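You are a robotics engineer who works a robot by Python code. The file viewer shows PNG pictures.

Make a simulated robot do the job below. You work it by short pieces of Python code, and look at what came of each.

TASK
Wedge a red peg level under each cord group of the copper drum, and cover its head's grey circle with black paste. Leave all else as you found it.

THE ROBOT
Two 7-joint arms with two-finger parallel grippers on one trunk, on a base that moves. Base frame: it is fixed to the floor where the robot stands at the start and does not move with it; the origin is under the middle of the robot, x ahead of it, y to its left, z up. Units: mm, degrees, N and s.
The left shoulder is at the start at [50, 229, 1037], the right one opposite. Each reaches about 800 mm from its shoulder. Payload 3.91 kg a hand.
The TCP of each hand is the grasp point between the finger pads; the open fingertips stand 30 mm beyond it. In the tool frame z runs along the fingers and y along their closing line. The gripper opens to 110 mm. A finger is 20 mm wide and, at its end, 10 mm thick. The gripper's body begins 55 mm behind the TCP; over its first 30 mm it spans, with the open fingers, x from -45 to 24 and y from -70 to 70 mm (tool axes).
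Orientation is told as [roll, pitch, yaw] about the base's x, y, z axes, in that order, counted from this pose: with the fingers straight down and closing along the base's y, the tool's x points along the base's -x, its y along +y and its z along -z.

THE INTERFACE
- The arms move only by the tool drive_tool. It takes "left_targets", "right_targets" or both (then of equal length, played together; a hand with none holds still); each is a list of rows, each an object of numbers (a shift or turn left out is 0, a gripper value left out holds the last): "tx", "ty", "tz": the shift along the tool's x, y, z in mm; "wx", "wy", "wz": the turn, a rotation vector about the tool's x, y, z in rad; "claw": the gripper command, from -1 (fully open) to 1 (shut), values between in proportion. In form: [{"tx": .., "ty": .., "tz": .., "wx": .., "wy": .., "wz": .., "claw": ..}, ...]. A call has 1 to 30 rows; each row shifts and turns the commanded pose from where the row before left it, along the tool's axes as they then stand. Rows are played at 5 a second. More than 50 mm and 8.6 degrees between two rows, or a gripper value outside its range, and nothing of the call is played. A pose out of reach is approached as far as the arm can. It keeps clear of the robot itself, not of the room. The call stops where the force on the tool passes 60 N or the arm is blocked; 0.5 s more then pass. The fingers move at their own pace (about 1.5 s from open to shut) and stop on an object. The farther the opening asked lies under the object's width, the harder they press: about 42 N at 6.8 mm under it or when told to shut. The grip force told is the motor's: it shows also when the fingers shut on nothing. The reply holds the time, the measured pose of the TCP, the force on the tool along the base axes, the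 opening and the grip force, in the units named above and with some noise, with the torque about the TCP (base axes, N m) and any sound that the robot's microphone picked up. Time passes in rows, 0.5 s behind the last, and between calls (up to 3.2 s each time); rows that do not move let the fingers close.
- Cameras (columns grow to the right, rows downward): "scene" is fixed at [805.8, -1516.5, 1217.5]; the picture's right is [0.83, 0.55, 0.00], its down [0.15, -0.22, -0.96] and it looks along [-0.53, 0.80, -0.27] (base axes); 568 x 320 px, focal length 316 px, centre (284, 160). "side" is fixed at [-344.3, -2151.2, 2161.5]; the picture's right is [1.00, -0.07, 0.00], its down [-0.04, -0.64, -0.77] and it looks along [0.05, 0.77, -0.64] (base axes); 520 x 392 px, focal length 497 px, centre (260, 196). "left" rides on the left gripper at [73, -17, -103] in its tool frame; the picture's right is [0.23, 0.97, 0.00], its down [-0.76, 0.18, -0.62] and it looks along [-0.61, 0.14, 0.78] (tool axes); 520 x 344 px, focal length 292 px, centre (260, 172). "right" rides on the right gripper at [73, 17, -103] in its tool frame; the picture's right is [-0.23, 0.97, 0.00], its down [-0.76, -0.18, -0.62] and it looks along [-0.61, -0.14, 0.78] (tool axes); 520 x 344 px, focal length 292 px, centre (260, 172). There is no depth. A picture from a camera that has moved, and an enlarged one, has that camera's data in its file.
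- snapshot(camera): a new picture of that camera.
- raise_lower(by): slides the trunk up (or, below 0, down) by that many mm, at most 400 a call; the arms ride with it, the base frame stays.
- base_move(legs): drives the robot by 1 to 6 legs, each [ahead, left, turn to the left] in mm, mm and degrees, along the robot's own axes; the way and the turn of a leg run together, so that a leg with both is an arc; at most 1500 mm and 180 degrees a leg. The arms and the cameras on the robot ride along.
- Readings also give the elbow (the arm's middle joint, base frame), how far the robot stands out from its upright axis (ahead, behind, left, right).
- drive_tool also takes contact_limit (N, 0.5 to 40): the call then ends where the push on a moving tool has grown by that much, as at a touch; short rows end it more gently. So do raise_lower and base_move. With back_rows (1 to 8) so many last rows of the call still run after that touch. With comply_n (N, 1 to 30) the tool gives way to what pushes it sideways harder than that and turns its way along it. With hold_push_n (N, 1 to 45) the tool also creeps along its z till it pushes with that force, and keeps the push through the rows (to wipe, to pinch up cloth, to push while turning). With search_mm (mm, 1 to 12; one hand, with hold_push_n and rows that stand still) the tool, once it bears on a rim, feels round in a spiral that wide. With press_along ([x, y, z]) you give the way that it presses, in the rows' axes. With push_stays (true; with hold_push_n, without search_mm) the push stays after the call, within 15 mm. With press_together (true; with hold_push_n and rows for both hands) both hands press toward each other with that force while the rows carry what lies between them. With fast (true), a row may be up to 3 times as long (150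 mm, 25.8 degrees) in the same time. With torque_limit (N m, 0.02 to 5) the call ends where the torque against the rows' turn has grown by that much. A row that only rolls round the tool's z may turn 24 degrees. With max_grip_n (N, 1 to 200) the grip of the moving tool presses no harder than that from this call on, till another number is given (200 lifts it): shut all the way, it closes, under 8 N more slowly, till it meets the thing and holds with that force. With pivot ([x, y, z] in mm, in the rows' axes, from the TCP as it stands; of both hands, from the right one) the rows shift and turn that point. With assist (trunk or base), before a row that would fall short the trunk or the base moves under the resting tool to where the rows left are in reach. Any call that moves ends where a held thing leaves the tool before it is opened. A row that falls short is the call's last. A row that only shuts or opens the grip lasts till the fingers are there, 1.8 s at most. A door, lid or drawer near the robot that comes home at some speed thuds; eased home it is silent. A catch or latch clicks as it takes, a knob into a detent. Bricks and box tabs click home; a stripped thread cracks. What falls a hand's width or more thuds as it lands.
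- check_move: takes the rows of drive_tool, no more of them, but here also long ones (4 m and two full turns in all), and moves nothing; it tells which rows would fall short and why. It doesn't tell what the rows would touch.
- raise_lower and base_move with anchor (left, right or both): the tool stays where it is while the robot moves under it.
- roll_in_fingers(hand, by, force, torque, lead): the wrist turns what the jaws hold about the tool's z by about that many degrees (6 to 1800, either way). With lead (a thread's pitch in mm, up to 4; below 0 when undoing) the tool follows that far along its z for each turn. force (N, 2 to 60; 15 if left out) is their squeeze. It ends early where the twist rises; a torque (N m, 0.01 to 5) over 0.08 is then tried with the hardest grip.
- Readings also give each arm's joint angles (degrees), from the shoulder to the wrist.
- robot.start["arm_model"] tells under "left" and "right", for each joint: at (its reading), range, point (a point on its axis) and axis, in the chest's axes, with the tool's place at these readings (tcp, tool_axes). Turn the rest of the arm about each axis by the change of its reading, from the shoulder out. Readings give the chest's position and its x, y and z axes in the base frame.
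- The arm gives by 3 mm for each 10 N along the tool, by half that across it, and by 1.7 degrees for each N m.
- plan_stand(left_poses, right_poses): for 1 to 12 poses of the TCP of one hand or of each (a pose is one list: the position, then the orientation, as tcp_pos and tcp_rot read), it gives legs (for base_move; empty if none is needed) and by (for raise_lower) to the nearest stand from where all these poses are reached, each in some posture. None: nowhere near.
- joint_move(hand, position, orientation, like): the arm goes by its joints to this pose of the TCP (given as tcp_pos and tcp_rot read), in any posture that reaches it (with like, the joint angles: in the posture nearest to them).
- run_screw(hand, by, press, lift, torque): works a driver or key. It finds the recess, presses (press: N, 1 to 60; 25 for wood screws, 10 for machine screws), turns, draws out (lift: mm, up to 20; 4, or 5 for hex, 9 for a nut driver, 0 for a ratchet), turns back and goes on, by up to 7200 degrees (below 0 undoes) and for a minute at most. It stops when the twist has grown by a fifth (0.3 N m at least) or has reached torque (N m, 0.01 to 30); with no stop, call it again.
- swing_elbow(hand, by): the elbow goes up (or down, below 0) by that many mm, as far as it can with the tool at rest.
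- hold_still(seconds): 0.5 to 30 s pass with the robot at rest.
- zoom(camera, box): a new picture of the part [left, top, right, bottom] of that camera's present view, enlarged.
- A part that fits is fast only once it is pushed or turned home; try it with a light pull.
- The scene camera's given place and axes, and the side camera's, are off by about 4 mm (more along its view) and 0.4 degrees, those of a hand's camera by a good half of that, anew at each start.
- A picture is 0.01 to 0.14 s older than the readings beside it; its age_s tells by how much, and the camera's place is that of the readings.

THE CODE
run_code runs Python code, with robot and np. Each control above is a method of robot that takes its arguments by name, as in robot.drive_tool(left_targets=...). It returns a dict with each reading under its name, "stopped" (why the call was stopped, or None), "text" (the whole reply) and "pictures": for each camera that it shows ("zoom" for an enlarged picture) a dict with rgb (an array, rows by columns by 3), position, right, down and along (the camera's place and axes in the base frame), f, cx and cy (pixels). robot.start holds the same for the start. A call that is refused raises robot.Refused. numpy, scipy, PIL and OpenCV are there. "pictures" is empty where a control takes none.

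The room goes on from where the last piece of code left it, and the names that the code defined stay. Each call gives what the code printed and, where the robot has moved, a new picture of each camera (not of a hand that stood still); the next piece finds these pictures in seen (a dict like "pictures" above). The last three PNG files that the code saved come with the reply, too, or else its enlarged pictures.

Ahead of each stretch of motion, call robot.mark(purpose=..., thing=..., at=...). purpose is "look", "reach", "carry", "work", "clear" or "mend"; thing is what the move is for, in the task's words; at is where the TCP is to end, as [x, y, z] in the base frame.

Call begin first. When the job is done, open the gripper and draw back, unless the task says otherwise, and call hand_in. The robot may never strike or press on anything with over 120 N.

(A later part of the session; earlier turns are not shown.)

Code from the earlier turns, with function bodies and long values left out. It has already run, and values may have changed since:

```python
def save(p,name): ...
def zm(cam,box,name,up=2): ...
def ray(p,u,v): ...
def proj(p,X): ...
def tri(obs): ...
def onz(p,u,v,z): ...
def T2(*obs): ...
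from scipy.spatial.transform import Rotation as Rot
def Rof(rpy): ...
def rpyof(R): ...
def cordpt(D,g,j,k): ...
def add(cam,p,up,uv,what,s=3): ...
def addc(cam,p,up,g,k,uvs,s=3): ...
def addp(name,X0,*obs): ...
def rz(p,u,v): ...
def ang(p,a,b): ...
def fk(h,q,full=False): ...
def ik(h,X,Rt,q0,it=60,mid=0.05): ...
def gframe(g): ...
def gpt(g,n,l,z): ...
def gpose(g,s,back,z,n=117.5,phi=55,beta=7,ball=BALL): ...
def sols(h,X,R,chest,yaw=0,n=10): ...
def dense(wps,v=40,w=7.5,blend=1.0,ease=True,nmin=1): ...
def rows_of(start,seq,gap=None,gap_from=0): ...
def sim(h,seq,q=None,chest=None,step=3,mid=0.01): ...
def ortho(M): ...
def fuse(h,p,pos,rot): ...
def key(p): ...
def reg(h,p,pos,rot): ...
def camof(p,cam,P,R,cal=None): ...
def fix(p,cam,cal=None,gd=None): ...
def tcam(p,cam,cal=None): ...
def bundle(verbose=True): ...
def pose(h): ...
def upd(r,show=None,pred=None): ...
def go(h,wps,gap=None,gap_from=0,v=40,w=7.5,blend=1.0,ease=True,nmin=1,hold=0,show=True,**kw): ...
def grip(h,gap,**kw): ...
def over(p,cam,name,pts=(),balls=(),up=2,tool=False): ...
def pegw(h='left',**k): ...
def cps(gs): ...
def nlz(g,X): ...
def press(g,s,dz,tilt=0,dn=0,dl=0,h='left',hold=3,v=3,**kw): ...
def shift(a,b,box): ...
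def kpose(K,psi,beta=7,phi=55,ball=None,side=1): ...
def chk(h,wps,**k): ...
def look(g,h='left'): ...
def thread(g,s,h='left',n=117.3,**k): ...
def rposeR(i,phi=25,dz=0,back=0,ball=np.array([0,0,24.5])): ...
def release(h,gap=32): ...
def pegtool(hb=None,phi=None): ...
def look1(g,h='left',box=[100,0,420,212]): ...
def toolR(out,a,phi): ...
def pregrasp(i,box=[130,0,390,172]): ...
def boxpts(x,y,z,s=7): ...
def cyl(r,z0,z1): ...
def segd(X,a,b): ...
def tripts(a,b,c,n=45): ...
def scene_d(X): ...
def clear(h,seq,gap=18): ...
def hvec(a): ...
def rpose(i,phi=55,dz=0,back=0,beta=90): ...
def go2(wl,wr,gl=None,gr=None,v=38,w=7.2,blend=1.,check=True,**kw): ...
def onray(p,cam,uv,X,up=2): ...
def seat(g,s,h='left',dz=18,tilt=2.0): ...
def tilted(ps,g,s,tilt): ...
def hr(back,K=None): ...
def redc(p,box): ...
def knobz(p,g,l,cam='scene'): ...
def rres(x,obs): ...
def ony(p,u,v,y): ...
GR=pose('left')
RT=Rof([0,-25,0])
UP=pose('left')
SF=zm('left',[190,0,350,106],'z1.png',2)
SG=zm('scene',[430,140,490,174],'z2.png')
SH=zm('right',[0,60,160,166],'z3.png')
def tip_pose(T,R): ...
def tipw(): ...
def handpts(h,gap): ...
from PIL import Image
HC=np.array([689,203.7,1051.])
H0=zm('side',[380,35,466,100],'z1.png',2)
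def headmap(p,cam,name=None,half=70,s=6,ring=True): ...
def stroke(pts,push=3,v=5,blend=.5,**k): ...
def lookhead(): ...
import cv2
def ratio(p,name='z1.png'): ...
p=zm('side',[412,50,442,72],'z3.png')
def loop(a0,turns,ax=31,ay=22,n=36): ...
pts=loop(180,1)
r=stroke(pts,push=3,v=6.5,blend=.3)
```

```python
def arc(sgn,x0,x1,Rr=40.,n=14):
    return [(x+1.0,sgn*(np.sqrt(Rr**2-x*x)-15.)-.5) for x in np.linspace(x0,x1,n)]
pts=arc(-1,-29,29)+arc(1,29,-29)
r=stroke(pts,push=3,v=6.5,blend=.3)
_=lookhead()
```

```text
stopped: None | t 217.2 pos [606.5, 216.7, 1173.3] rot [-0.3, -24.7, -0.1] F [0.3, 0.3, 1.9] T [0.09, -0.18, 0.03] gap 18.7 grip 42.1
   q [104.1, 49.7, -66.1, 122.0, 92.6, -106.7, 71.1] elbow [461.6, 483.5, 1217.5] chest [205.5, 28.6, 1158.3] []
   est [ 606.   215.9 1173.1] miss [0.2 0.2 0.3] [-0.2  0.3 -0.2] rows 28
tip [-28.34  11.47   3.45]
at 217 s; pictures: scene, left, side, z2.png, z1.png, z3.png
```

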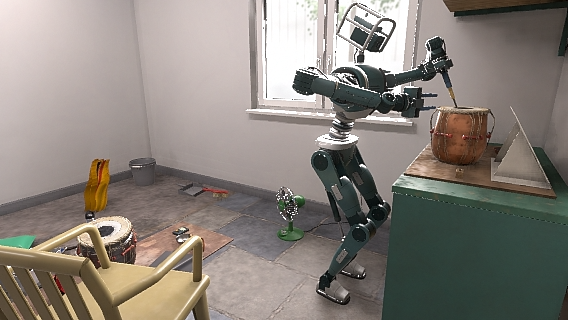

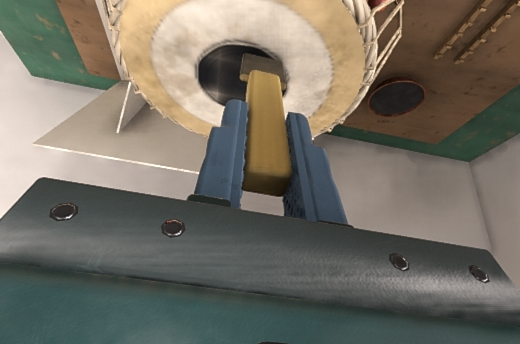

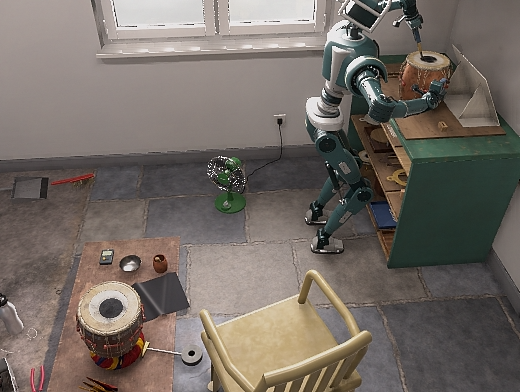

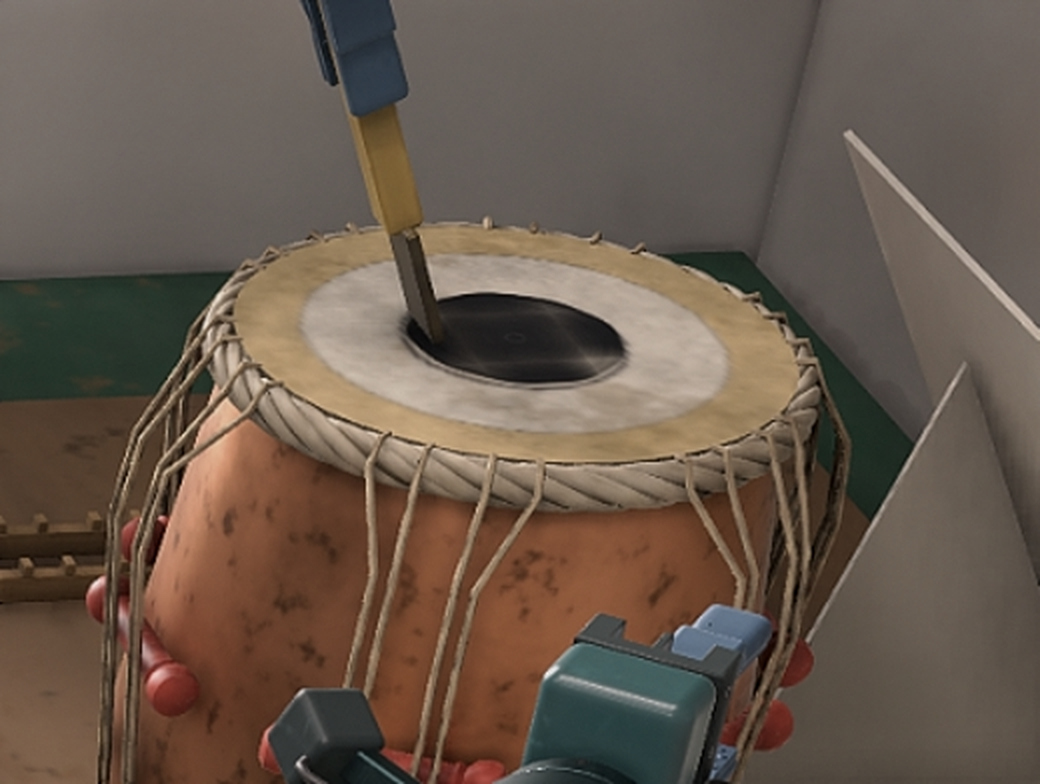

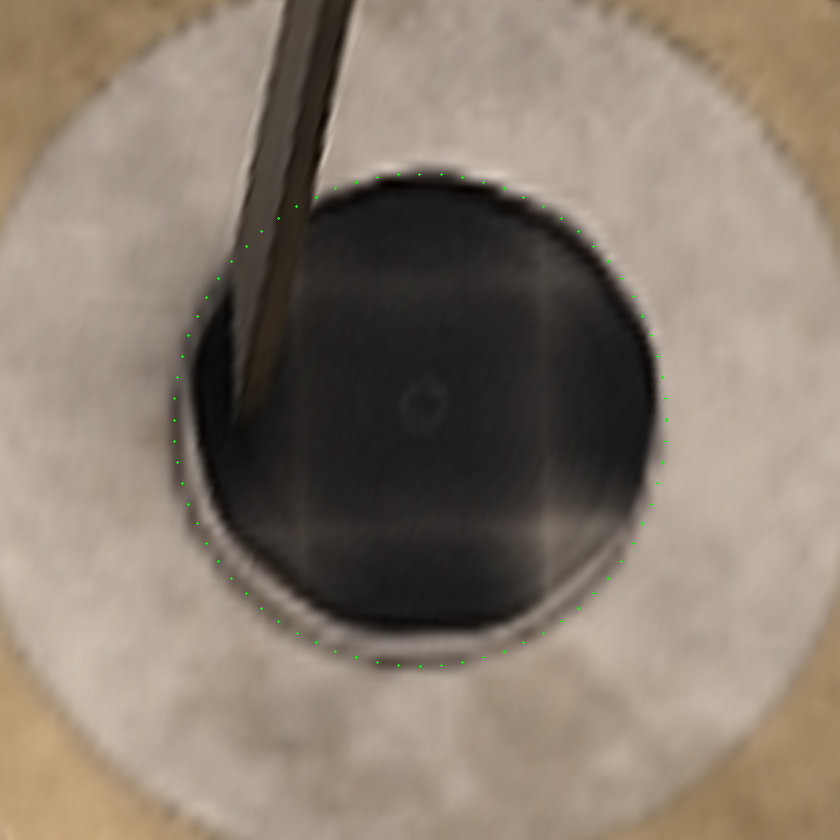

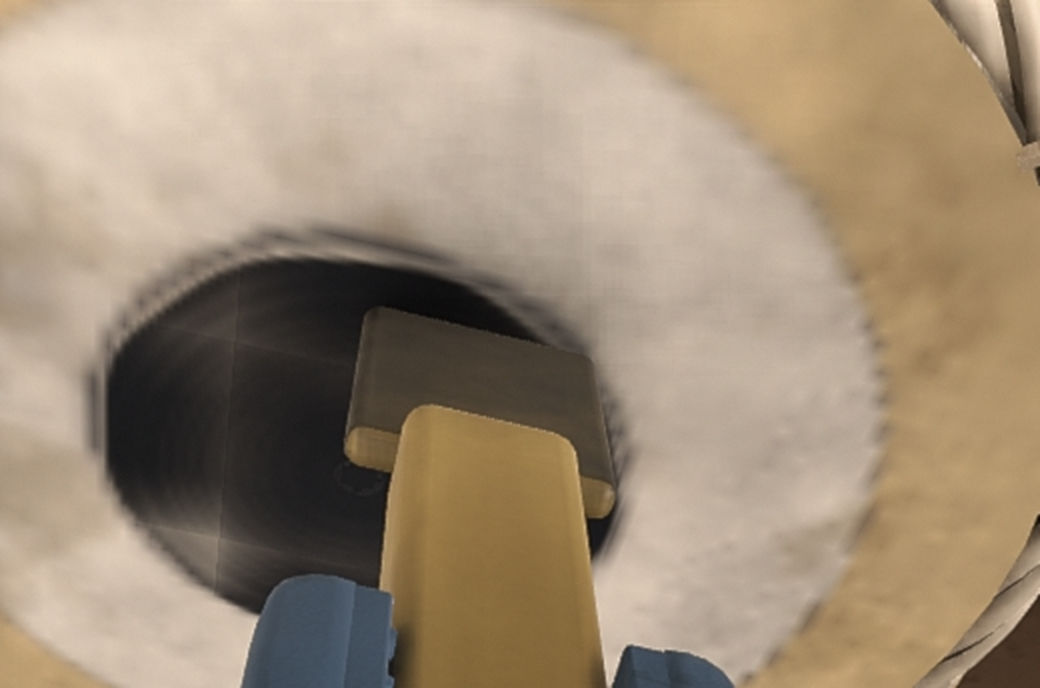

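```python
def arc2(sgn,x0,x1,n=16):
    out=[]
    for x in np.linspace(x0,x1,n):
        Rr=40.5+1.5*min(1,abs(x)/25)
        out.append((x+1.0,sgn*(np.sqrt(Rr**2-x*x)-15.)-1.0))
    return out
pts=arc2(-1,-30,31)+arc2(1,31,-30)
r=stroke(pts,push=3.5,v=7.3,blend=.25)
_=lookhead()
```

```text
stopped: None | t 223.3 pos [605.0, 218.7, 1172.9] rot [-0.1, -25.2, 0.0] F [1.2, -0.2, 1.3] T [0.04, -0.21, 0.01] gap 18.7 grip 41.7
   q [103.0, 49.8, -64.8, 122.5, 91.8, -107.4, 71.2] elbow [462.7, 481.4, 1213.4] chest [205.5, 28.6, 1158.3] []
   est [ 605.1  217.9 1172.7] miss [ 0.3  0.8 -0.2] [-0.1 -0.2 -0. ] rows 28
tip [-28.29  13.97   3.47]
at 223 s; pictures: scene, side, z2.png, z1.png, z3.png
```

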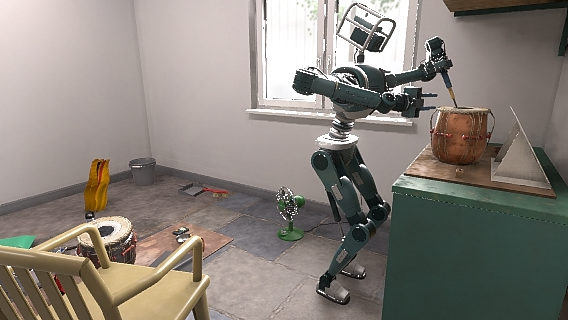

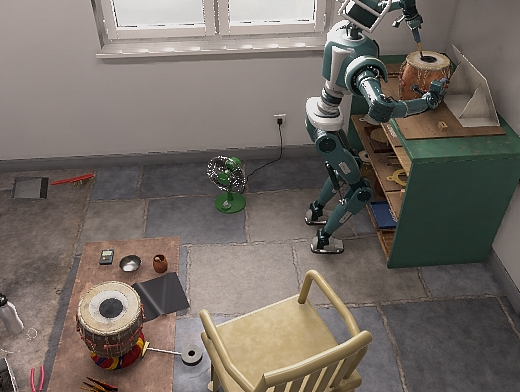

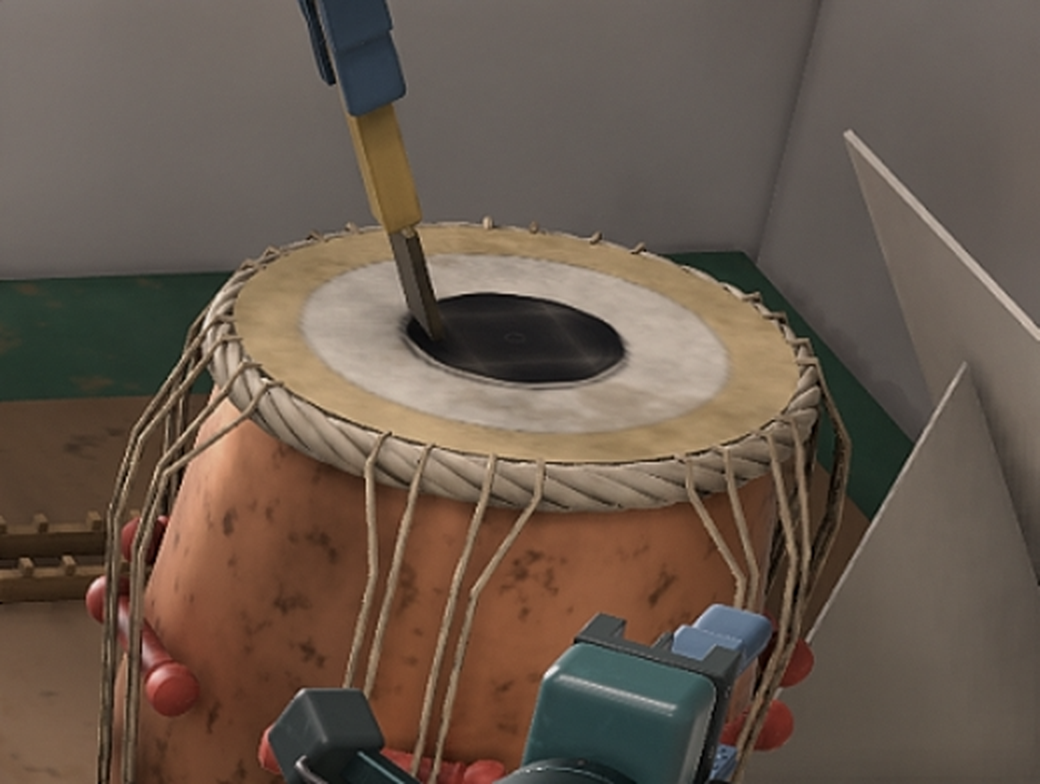

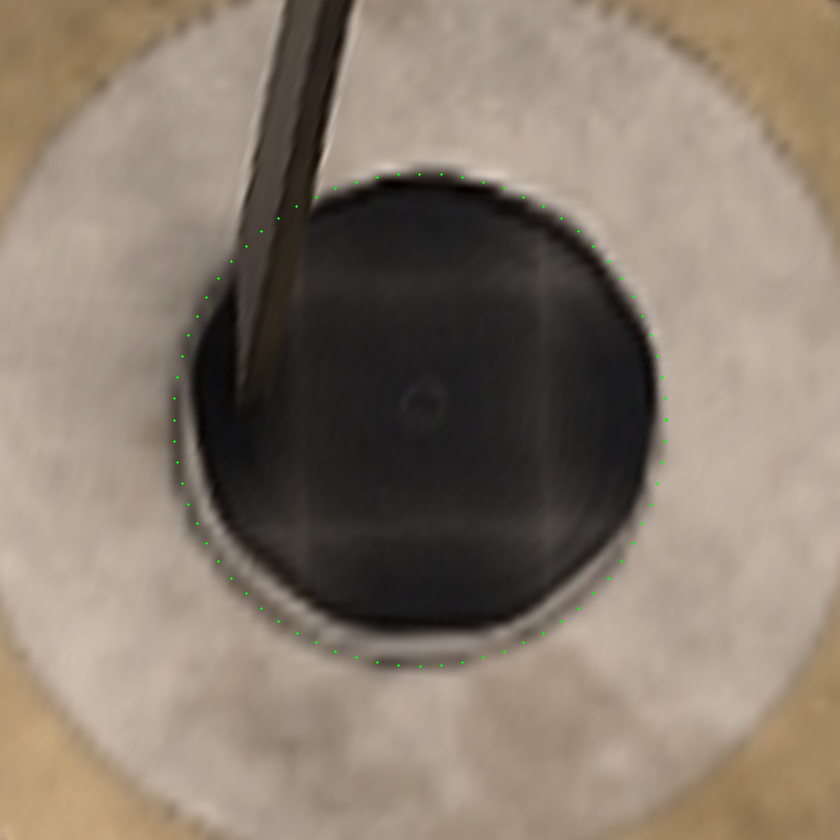

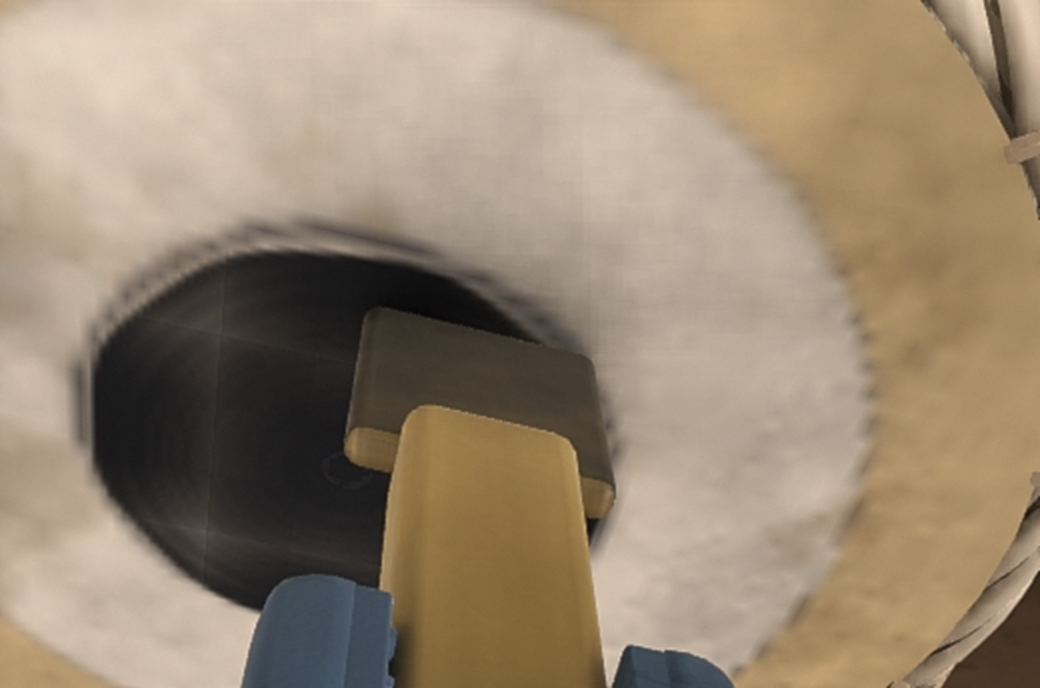

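```python
T=tipw()
wps=[tip_pose(T+[0,0,14],RT),tip_pose([680,190,1097],RT)]
robot.mark(purpose='carry',thing='spatula',at=wps[-1][0].round(0).tolist())
r=go('left',wps,v=18,blend=.5)
p=zm('side',[410,48,446,75],'z2.png');im,XX,YY=headmap(p,'side','z1.png')
g=cv2.GaussianBlur(im.astype(np.float32).mean(-1),(0,0),3)
print(g[162:660:30,184:680:30].round().astype(int))
Image.fromarray(np.clip(im.astype(float)*2.5,0,255).astype(np.uint8)).save('z1.png')
p=zm('left',[200,0,360,106],'z3.png')
```

```text
stopped: None | t 224.6 pos [626.0, 189.6, 1212.9] rot [-0.3, -24.6, 0.1] F [-0.6, 0.2, 0.0] T [0.01, 0.03, 0.02] gap 18.7 grip 41.8
   q [116.5, 43.3, -75.9, 111.9, 97.2, -103.5, 69.6] elbow [469.2, 457.3, 1266.3] chest [205.6, 28.5, 1158.2] []
   est [ 625.6  189.8 1213.9] miss [ 0.8 -0.2 -1.5] [-0.2  0.4 -0.1] rows 5
[[170 176 173 170 167 169 178 173 158 169 176 169 165 162 160 159 154]
 [171 177 174 169 165  86  28  26  29  28  38  96 160 157 163 159 159]
 [170 173 169 114  38  37  31  30  30  30  34  37  38 114 157 156 157]
 [175 171 113  49  51  44  38  36  36  35  38  43  57  36 125 153 155]
 [172 130  48  57  64  52  46  46  43  42  44  51  63  54  34 148 156]
 [171  76  41  50  52  42  40  39  38  37  37  39  50  41  35  59 154]
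 [131  30  34  43  47  39  36  36  36  35  35  37  44  37  31  27 155]
 [125  28  32  38  46  38  35  33  34  32  34  38  44  35  30  27 148]
 [112  28  33  37  44  38  35  34  32  32  35  38  45  37  31  28 135]
 [110  28  30  36  43  38  34  32  33  32  34  38  45  36  31  28 135]
 [105  27  32  38  43  37  34  33  34  34  34  38  45  39  33  29 146]
 [110  50  37  42  50  40  37  38  38  38  38  42  51  47  38  39 166]
 [131 128  45  54  60  51  44  45  45  46  45  52  66  57  49 102 163]
 [162 120  94  49  60  45  41  37  37  38  40  46  57  51  93 151 162]
 [167 159 108 111  46  42  33  30  31  32  33  37  48 112 133 163 156]
 [162 170 160 108 134  40  26  28  27  28  30  36 122 138 170 167 159]
 [176 176 165 163 141 123 131 143 139 135 126 120 148 163 175 170 162]]
at 225 s; pictures: scene, left, side, z2.png, z1.png, z3.png
```

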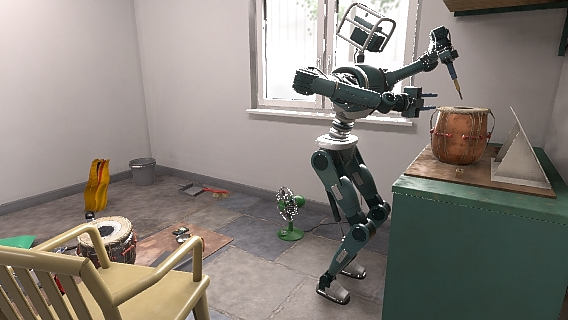

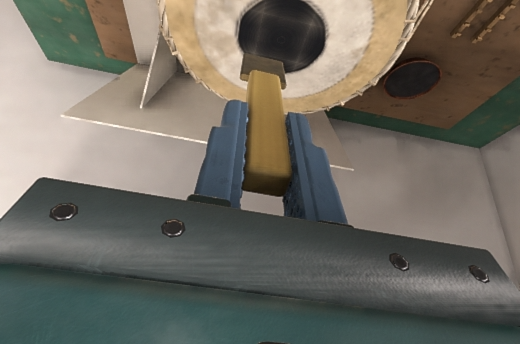

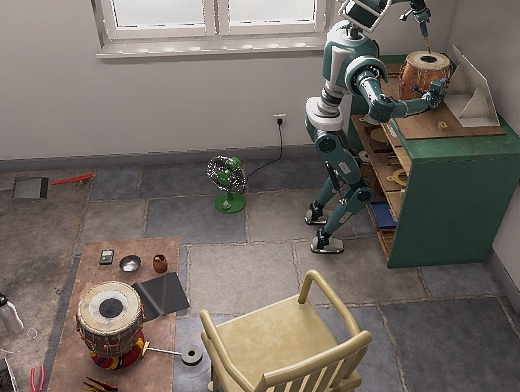

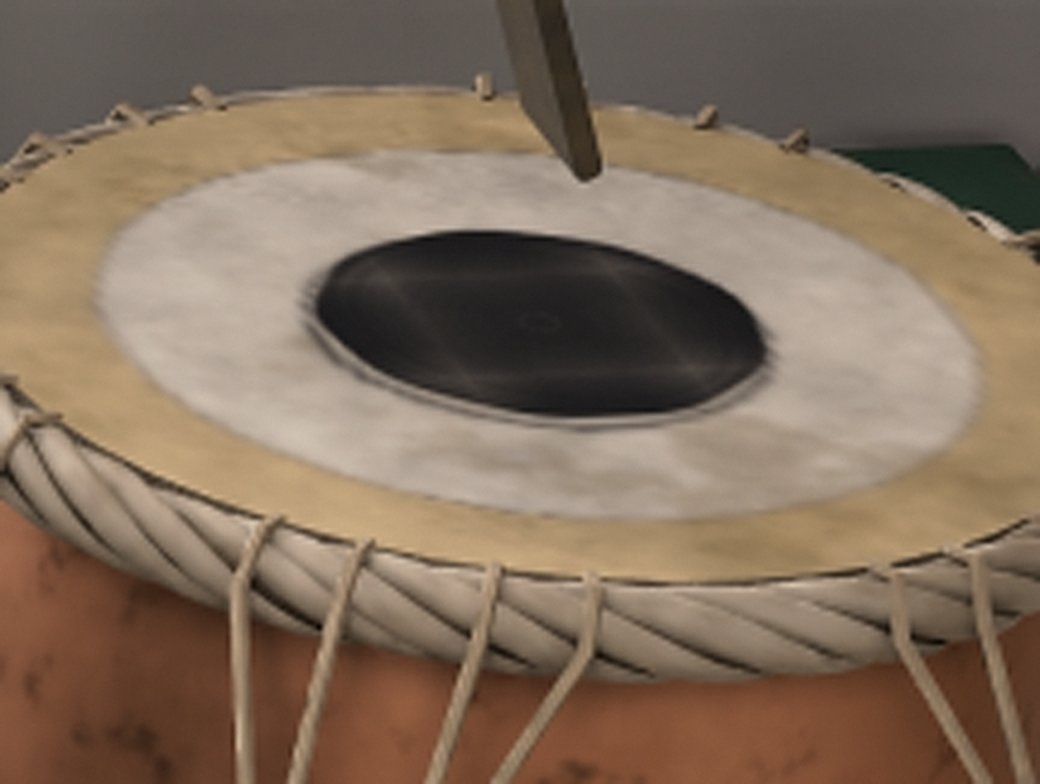

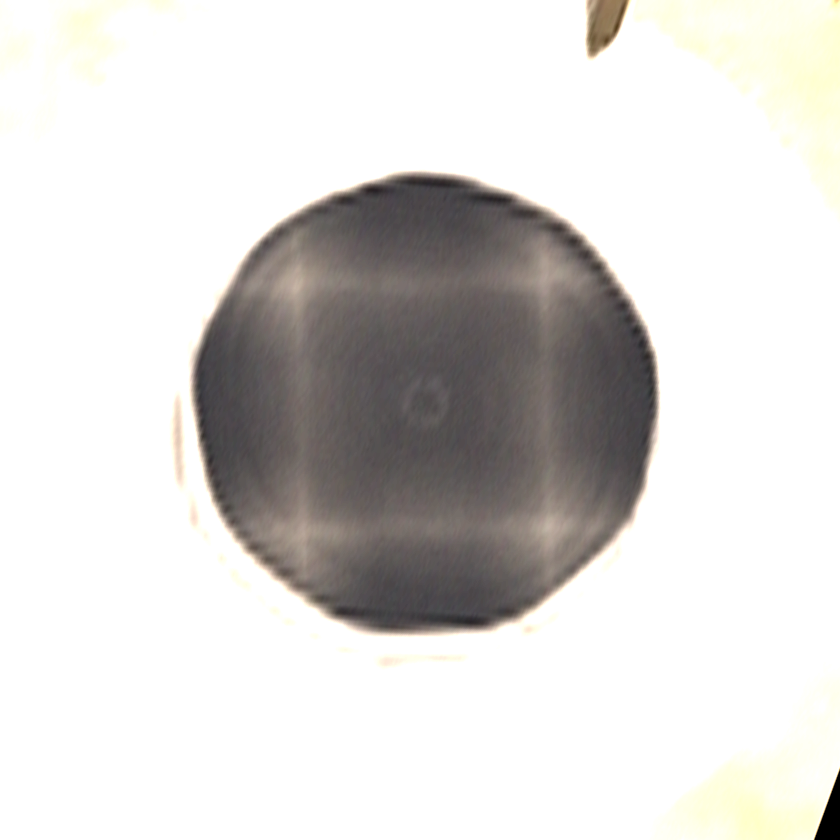

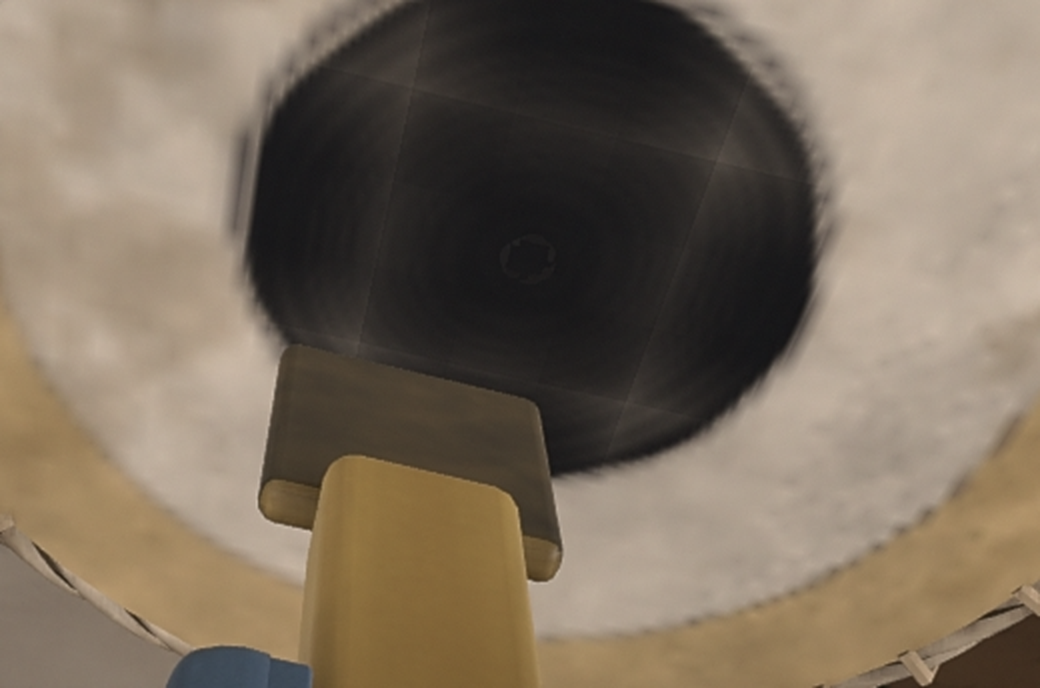

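```python
cx,cy=424,404
for sx in(-1,1):
  for sy in(-1,1):
    print(sx,-sy,[round(float(g[cy+sy*b,cx+sx*a])) for a,b in[(122,122),(135,135),(145,145),(132,160),(160,132)]])
print(UP[0],Rot.from_matrix(UP[1]@Rof([0,0,0]).T).as_rotvec(degrees=True),GR[0],Rot.from_matrix(GR[1]@Rof([0,0,0]).T).as_rotvec(degrees=True))
# has the spatula shifted in the grip?
S2=zm('left',[190,0,350,106],'z1.png')
Image.fromarray(np.asarray(SF['rgb']).astype(np.uint8)).resize((1040,688),Image.LANCZOS).save('z2.png')
UP2=(UP[0]+[0,0,1.],UP[1])
wps=[tip_pose([735,20,1100],Rof([0,-22,0])),tip_pose([734,-50,960],Rof([0,-9,0.5])),UP2]
chk('left',wps);seq=dense([pose('left')]+wps);clear('left',seq,18);print(sim('left',seq))
print(pose('right'))
```

```text
-1 1 [66, 61, 53, 55, 55]
-1 -1 [63, 60, 54, 51, 53]
1 1 [62, 60, 46, 45, 46]
1 -1 [69, 59, 51, 52, 53]
[730.09 -56.39 966.09] [ 0.11 -0.25  0.77] [729.95 -56.32 924.36] [ 0.14 -0.22  0.72]
check: every row is in reach
clear left 13 {}
0 [ 633.  168. 1215.] [ 117.   39.  -78.  109.   97. -103.   71.] err 0.0 marg 12 elbow [ 479.  438. 1278.] wrist [ 555.  168. 1388.]
3 [ 672.   59. 1217.] [118.  18. -82.  90.  96. -99.  72.] err 0.0 marg 16 elbow [ 519.  335. 1303.] wrist [ 600.   59. 1392.]
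6 [ 700.  -15. 1154.] [112.   4. -86.  74.  95. -96.  71.] err 0.0 marg 19 elbow [ 544.  259. 1275.] wrist [ 649.  -15. 1337.]
9 [ 719.  -51. 1048.] [ 99.  -5. -89.  61.  92. -92.  66.] err 0.0 marg 18 elbow [ 559.  213. 1209.] wrist [ 699.  -51. 1237.]
12 [730. -56. 967.] [ 89.  -9. -89.  51.  88. -90.  60.] err 0.0 marg 14 elbow [ 559.  191. 1155.] wrist [ 729.  -57. 1157.]
[ 89.34  -8.7  -88.95  50.62  88.5  -90.45  60.06]
(array([ 598.2 , -201.62, 1109.27]), array([[-0.77,  0.01,  0.63],
       [ 0.63, -0.  ,  0.77],
       [ 0.01,  1.  , -0.  ]]))
at 225 s; pictures: scene, side, z1.png, z2.png
```

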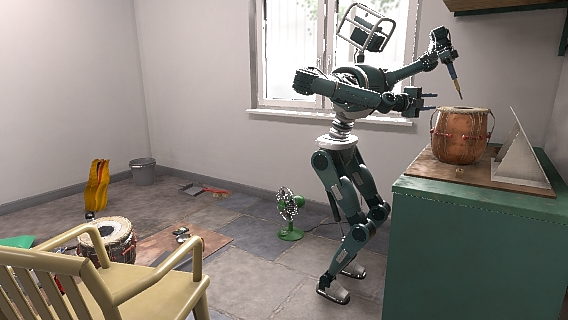

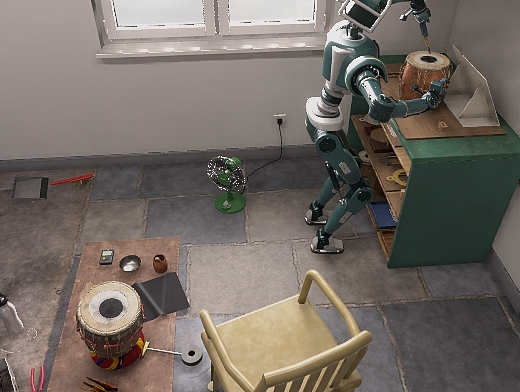

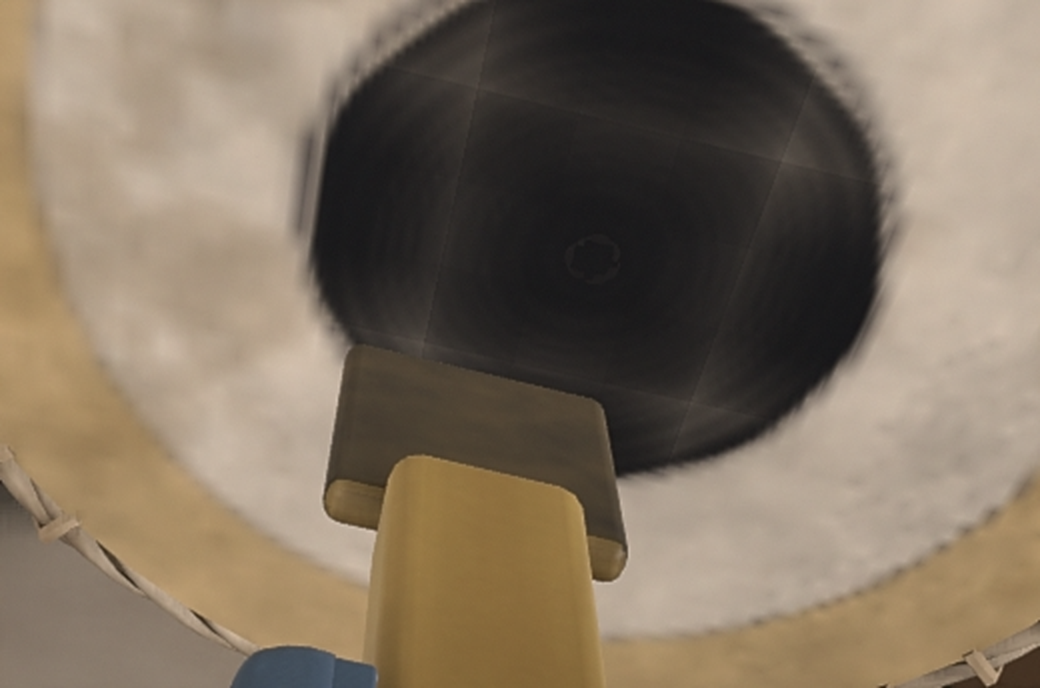

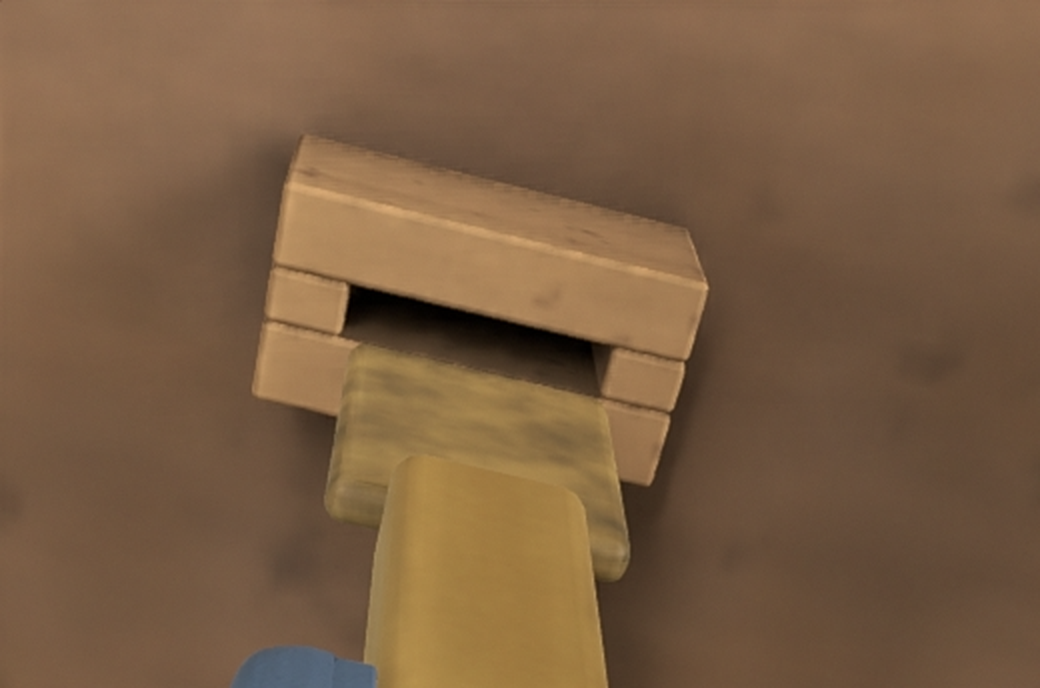

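```python
UP2=(UP[0]+[0,0,-2.],UP[1])
wps=[tip_pose([740,20,1102],Rof([0,-22,0])),tip_pose([735,-50,960],Rof([0,-9,0.5])),UP2]
robot.mark(purpose='carry',thing='spatula',at=GR[0].round(0).tolist())
r=go('left',wps)
print(tipw())
A1=zm('left',[190,0,350,106],'z1.png');A2=zm('scene',[430,140,490,174],'z2.png');A3=zm('right',[0,60,160,166],'z3.png')
def pair(a,b,name):
    A=np.asarray(a['rgb']).astype(np.uint8);B=np.asarray(b['rgb']).astype(np.uint8)
    im=Image.fromarray(np.vstack([A,B]));im.resize((int(im.width*1.6),int(im.height*1.6)),Image.LANCZOS).save(name)
pair(SG,A2,'z2.png');pair(SH,A3,'z3.png')
print(shift(SF,A1,(110,50,370,170)))
```

```text
stopped: None | t 228.0 pos [730.6, -57.3, 965.2] rot [0.1, -0.3, 0.7] F [0.5, -0.6, 0.2] T [0.0, 0.04, 0.01] gap 18.7 grip 41.7
   q [90.4, -8.8, -91.8, 50.7, 91.2, -88.8, 60.3] elbow [557.1, 191.2, 1158.1] chest [205.6, 28.6, 1158.5] []
   est [730.9 -57.5 965.1] miss [ 0.9 -1.1  1.1] [ 0.  -0.1 -0. ] rows 14
[731.68 -57.22 834.49]
[4.24 0.32]
at 228 s; pictures: scene, left, side, z1.png, z2.png, z3.png
```

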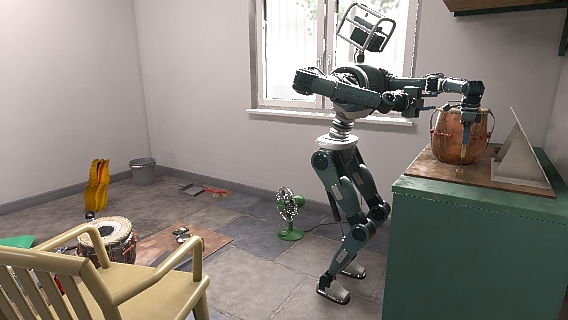

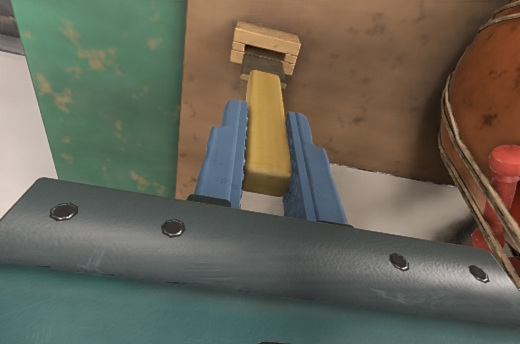

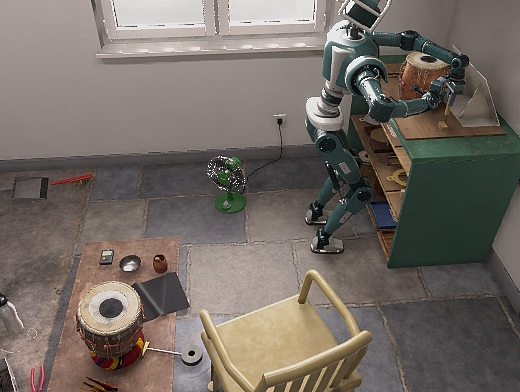

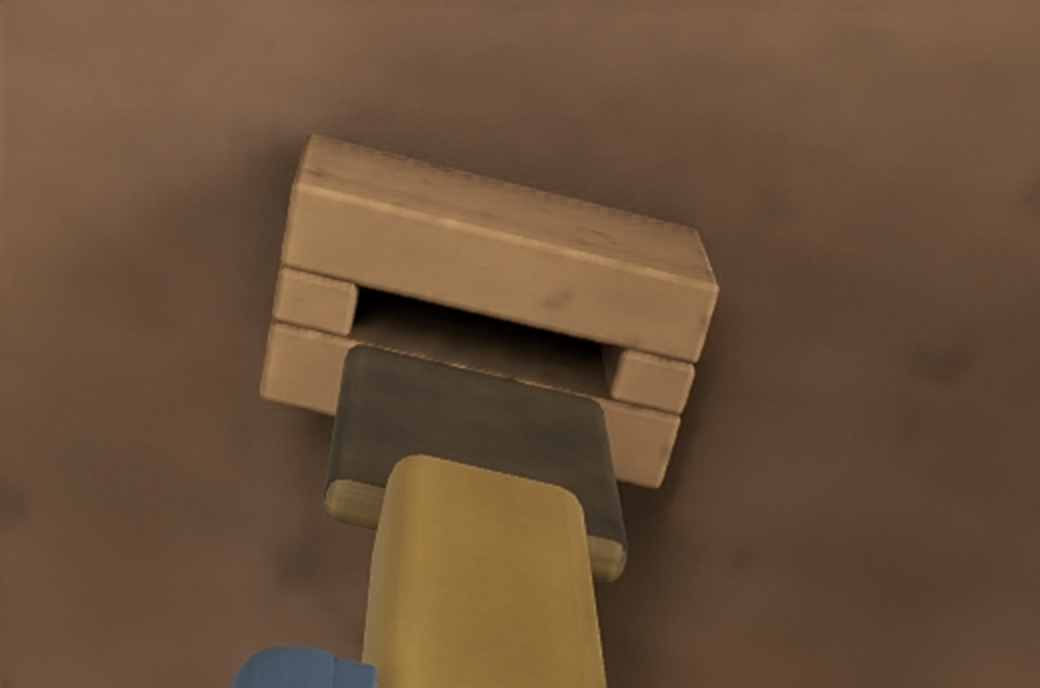

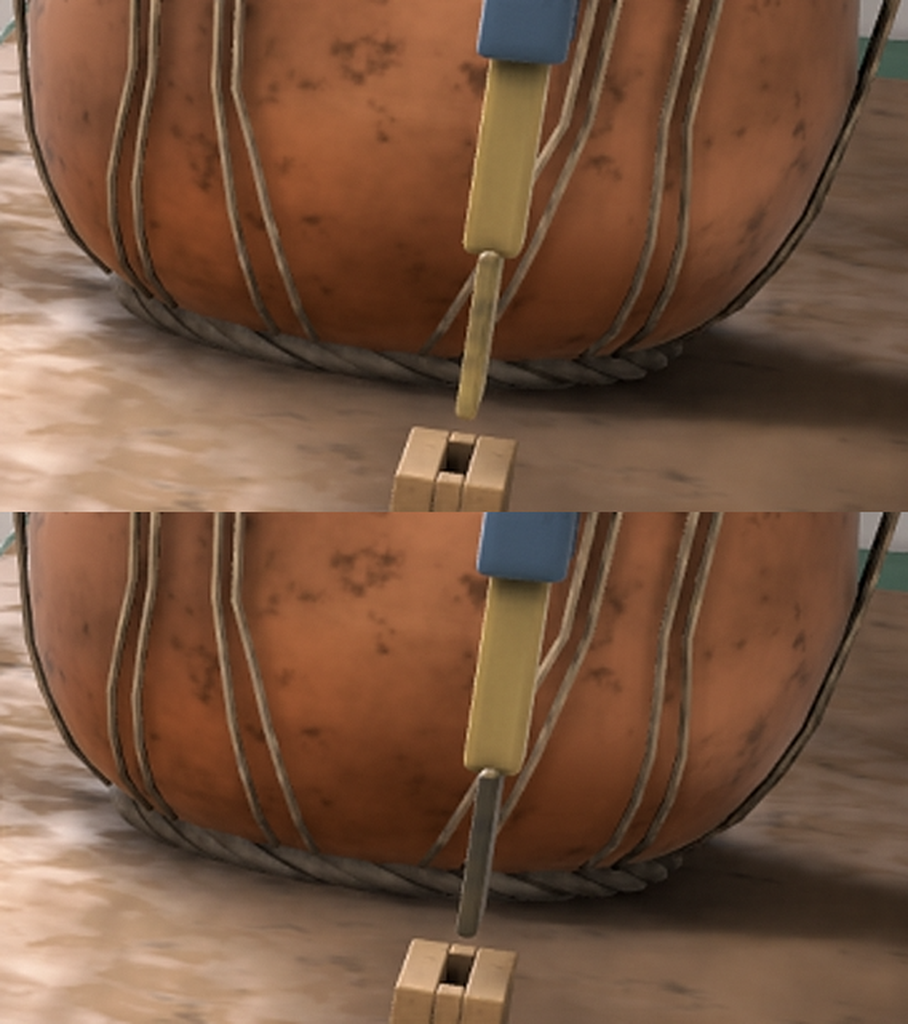

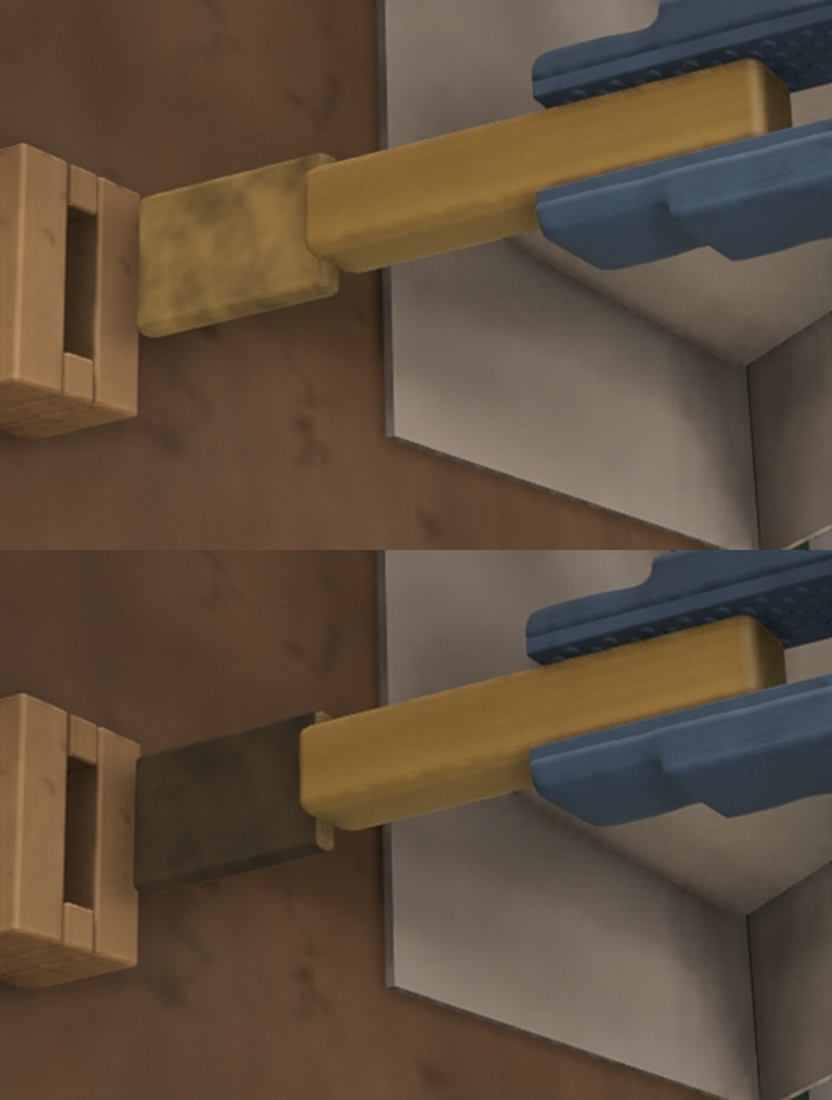

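```python
P,R=pose('left')
a=P+[-0.6,1.05,-7];b=np.array([a[0]-.1,a[1],GR[0][2]-1.0])
r=go('left',[(a,R),(b,R)],v=4,blend=.3,contact_limit=4)
print(tipw())
A1=zm('left',[190,0,350,106],'z1.png');A2=zm('scene',[435,148,485,177],'z2.png');A3=zm('right',[0,60,160,166],'z3.png')
```

```text
stopped: stopped in row 12 (left hand): the force on the tool changed by as much as was asked; the commanded pose now lies on the row's line, as far along as the tool got | t 231.1 pos [730.3, -55.6, 923.5] rot [0.0, -0.2, 0.7] F [-0.4, -1.2, 0.5] T [-0.1, 0.18, 0.02] gap 18.7 grip 42.4
   q [86.1, -8.5, -93.2, 50.6, 88.5, -85.5, 60.1] elbow [559.1, 190.7, 1138.3] chest [205.4, 28.5, 1158.4] []
   est [730.5 -55.  923.7] miss [0.3 1.4 0.4] [-0.1  0.1 -0. ] rows 12
[731.1  -54.95 793.09]
at 231 s; pictures: scene, left, side, z1.png, z2.png, z3.png
```

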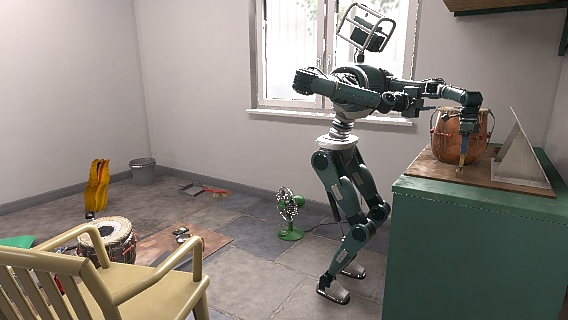

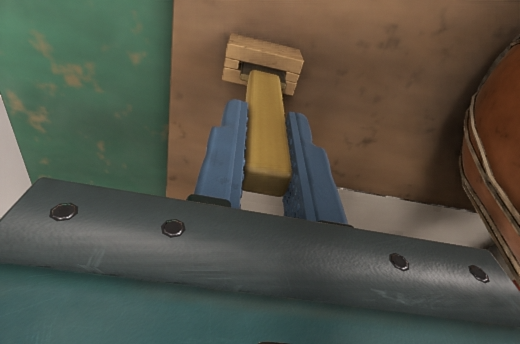

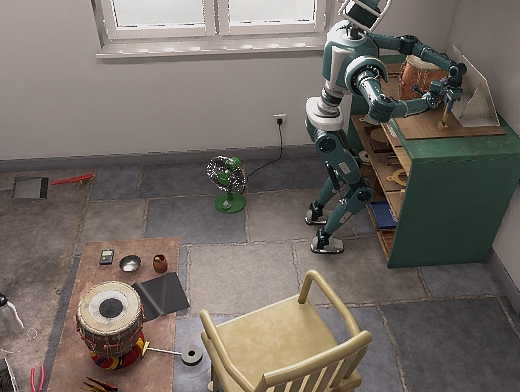

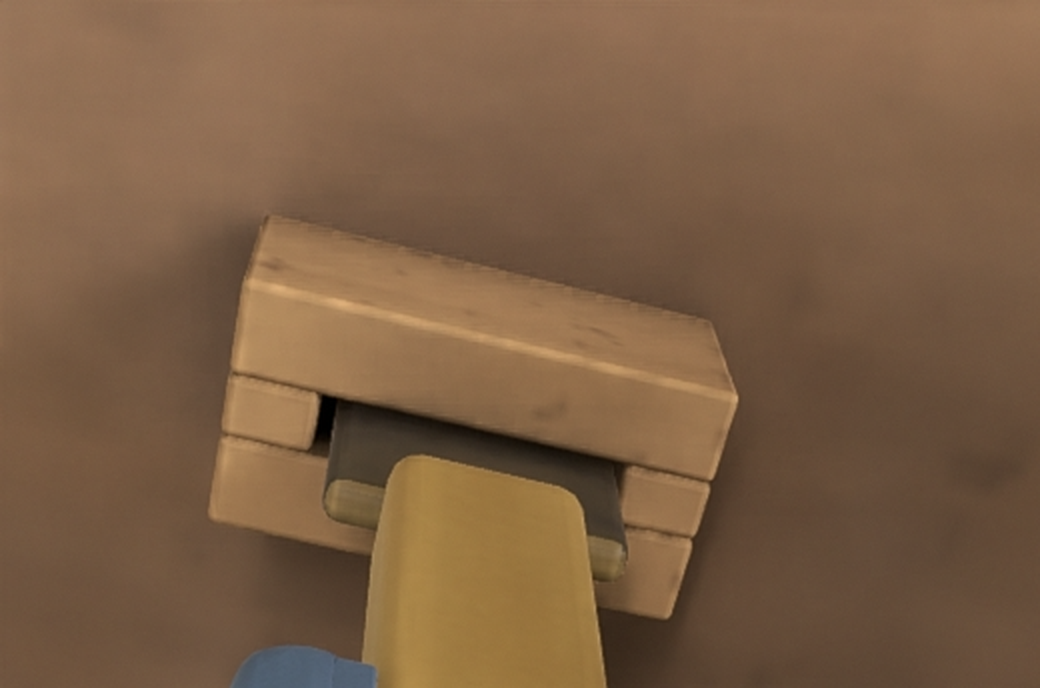

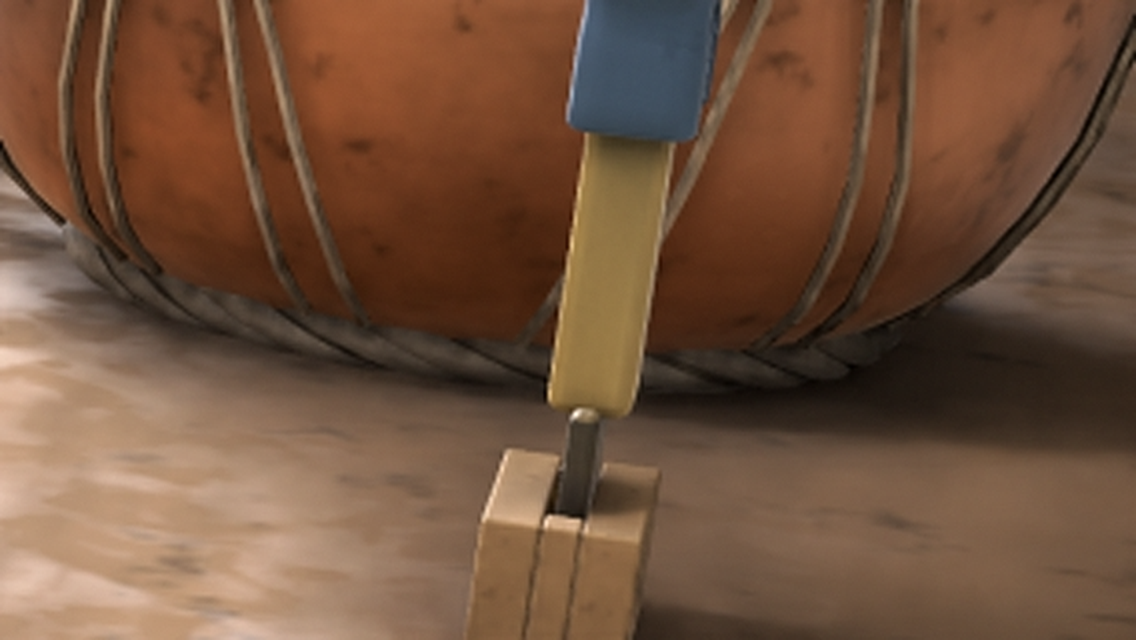

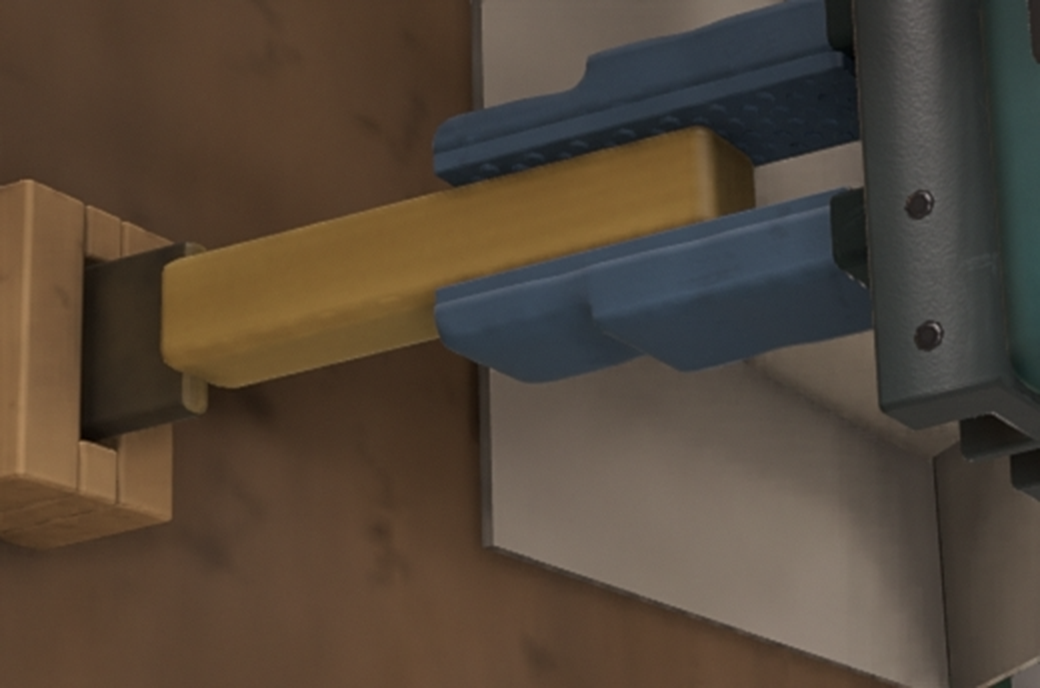

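```python
SPAT=True
P,R=pose('left')
wps=[(P+[0,0,85],R),(np.array([705,-52,1110.]),Rof([0,-12,0.7]))]
ok=chk('left',wps);clear('left',dense([(P,R)]+wps,v=35,blend=.5),50)
if ok:
    robot.mark(purpose='clear',thing='spatula',at=wps[-1][0].round(0).tolist())
    grip('left',50)
    r=go('left',wps,v=35,blend=.5)
F1=zm('scene',[415,100,509,180],'z1.png');F2=zm('side',[375,40,495,135],'z2.png');F3=zm('right',[0,0,260,172],'z3.png')
```

```text
check: every row is in reach
clear left 7 {('finger', 'spat'): (13.1, 0), ('blade', 'table'): (23.0, 0), ('blade', 'spat'): (-9.7, 0)}
stopped: None | t 231.9 pos [731.2, -55.2, 923.5] rot [0.0, -0.2, 0.7] F [0.3, 0.5, 0.1] T [-0.04, 0.0, 0.0] gap 50.3 grip 0.1
   q [86.1, -8.5, -93.1, 50.4, 88.5, -85.5, 59.9] elbow [559.1, 190.7, 1138.3] chest [205.6, 28.6, 1158.5] []
stopped: None | t 233.8 pos [704.0, -50.7, 1109.7] rot [0.2, -12.1, 0.9] F [0.1, 0.4, 1.0] T [-0.02, 0.0, -0.01] gap 50.3 grip 0.1
   q [105.4, -2.9, -85.3, 67.3, 91.2, -95.8, 71.2] elbow [554.7, 223.9, 1240.6] chest [205.7, 28.6, 1158.4] []
   est [ 704.4  -51.  1110. ] miss [-0.6  1.   0. ] [ 0.2 -0.2  0.1] rows 7
at 234 s; pictures: scene, left, side, z1.png, z2.png, z3.png
```

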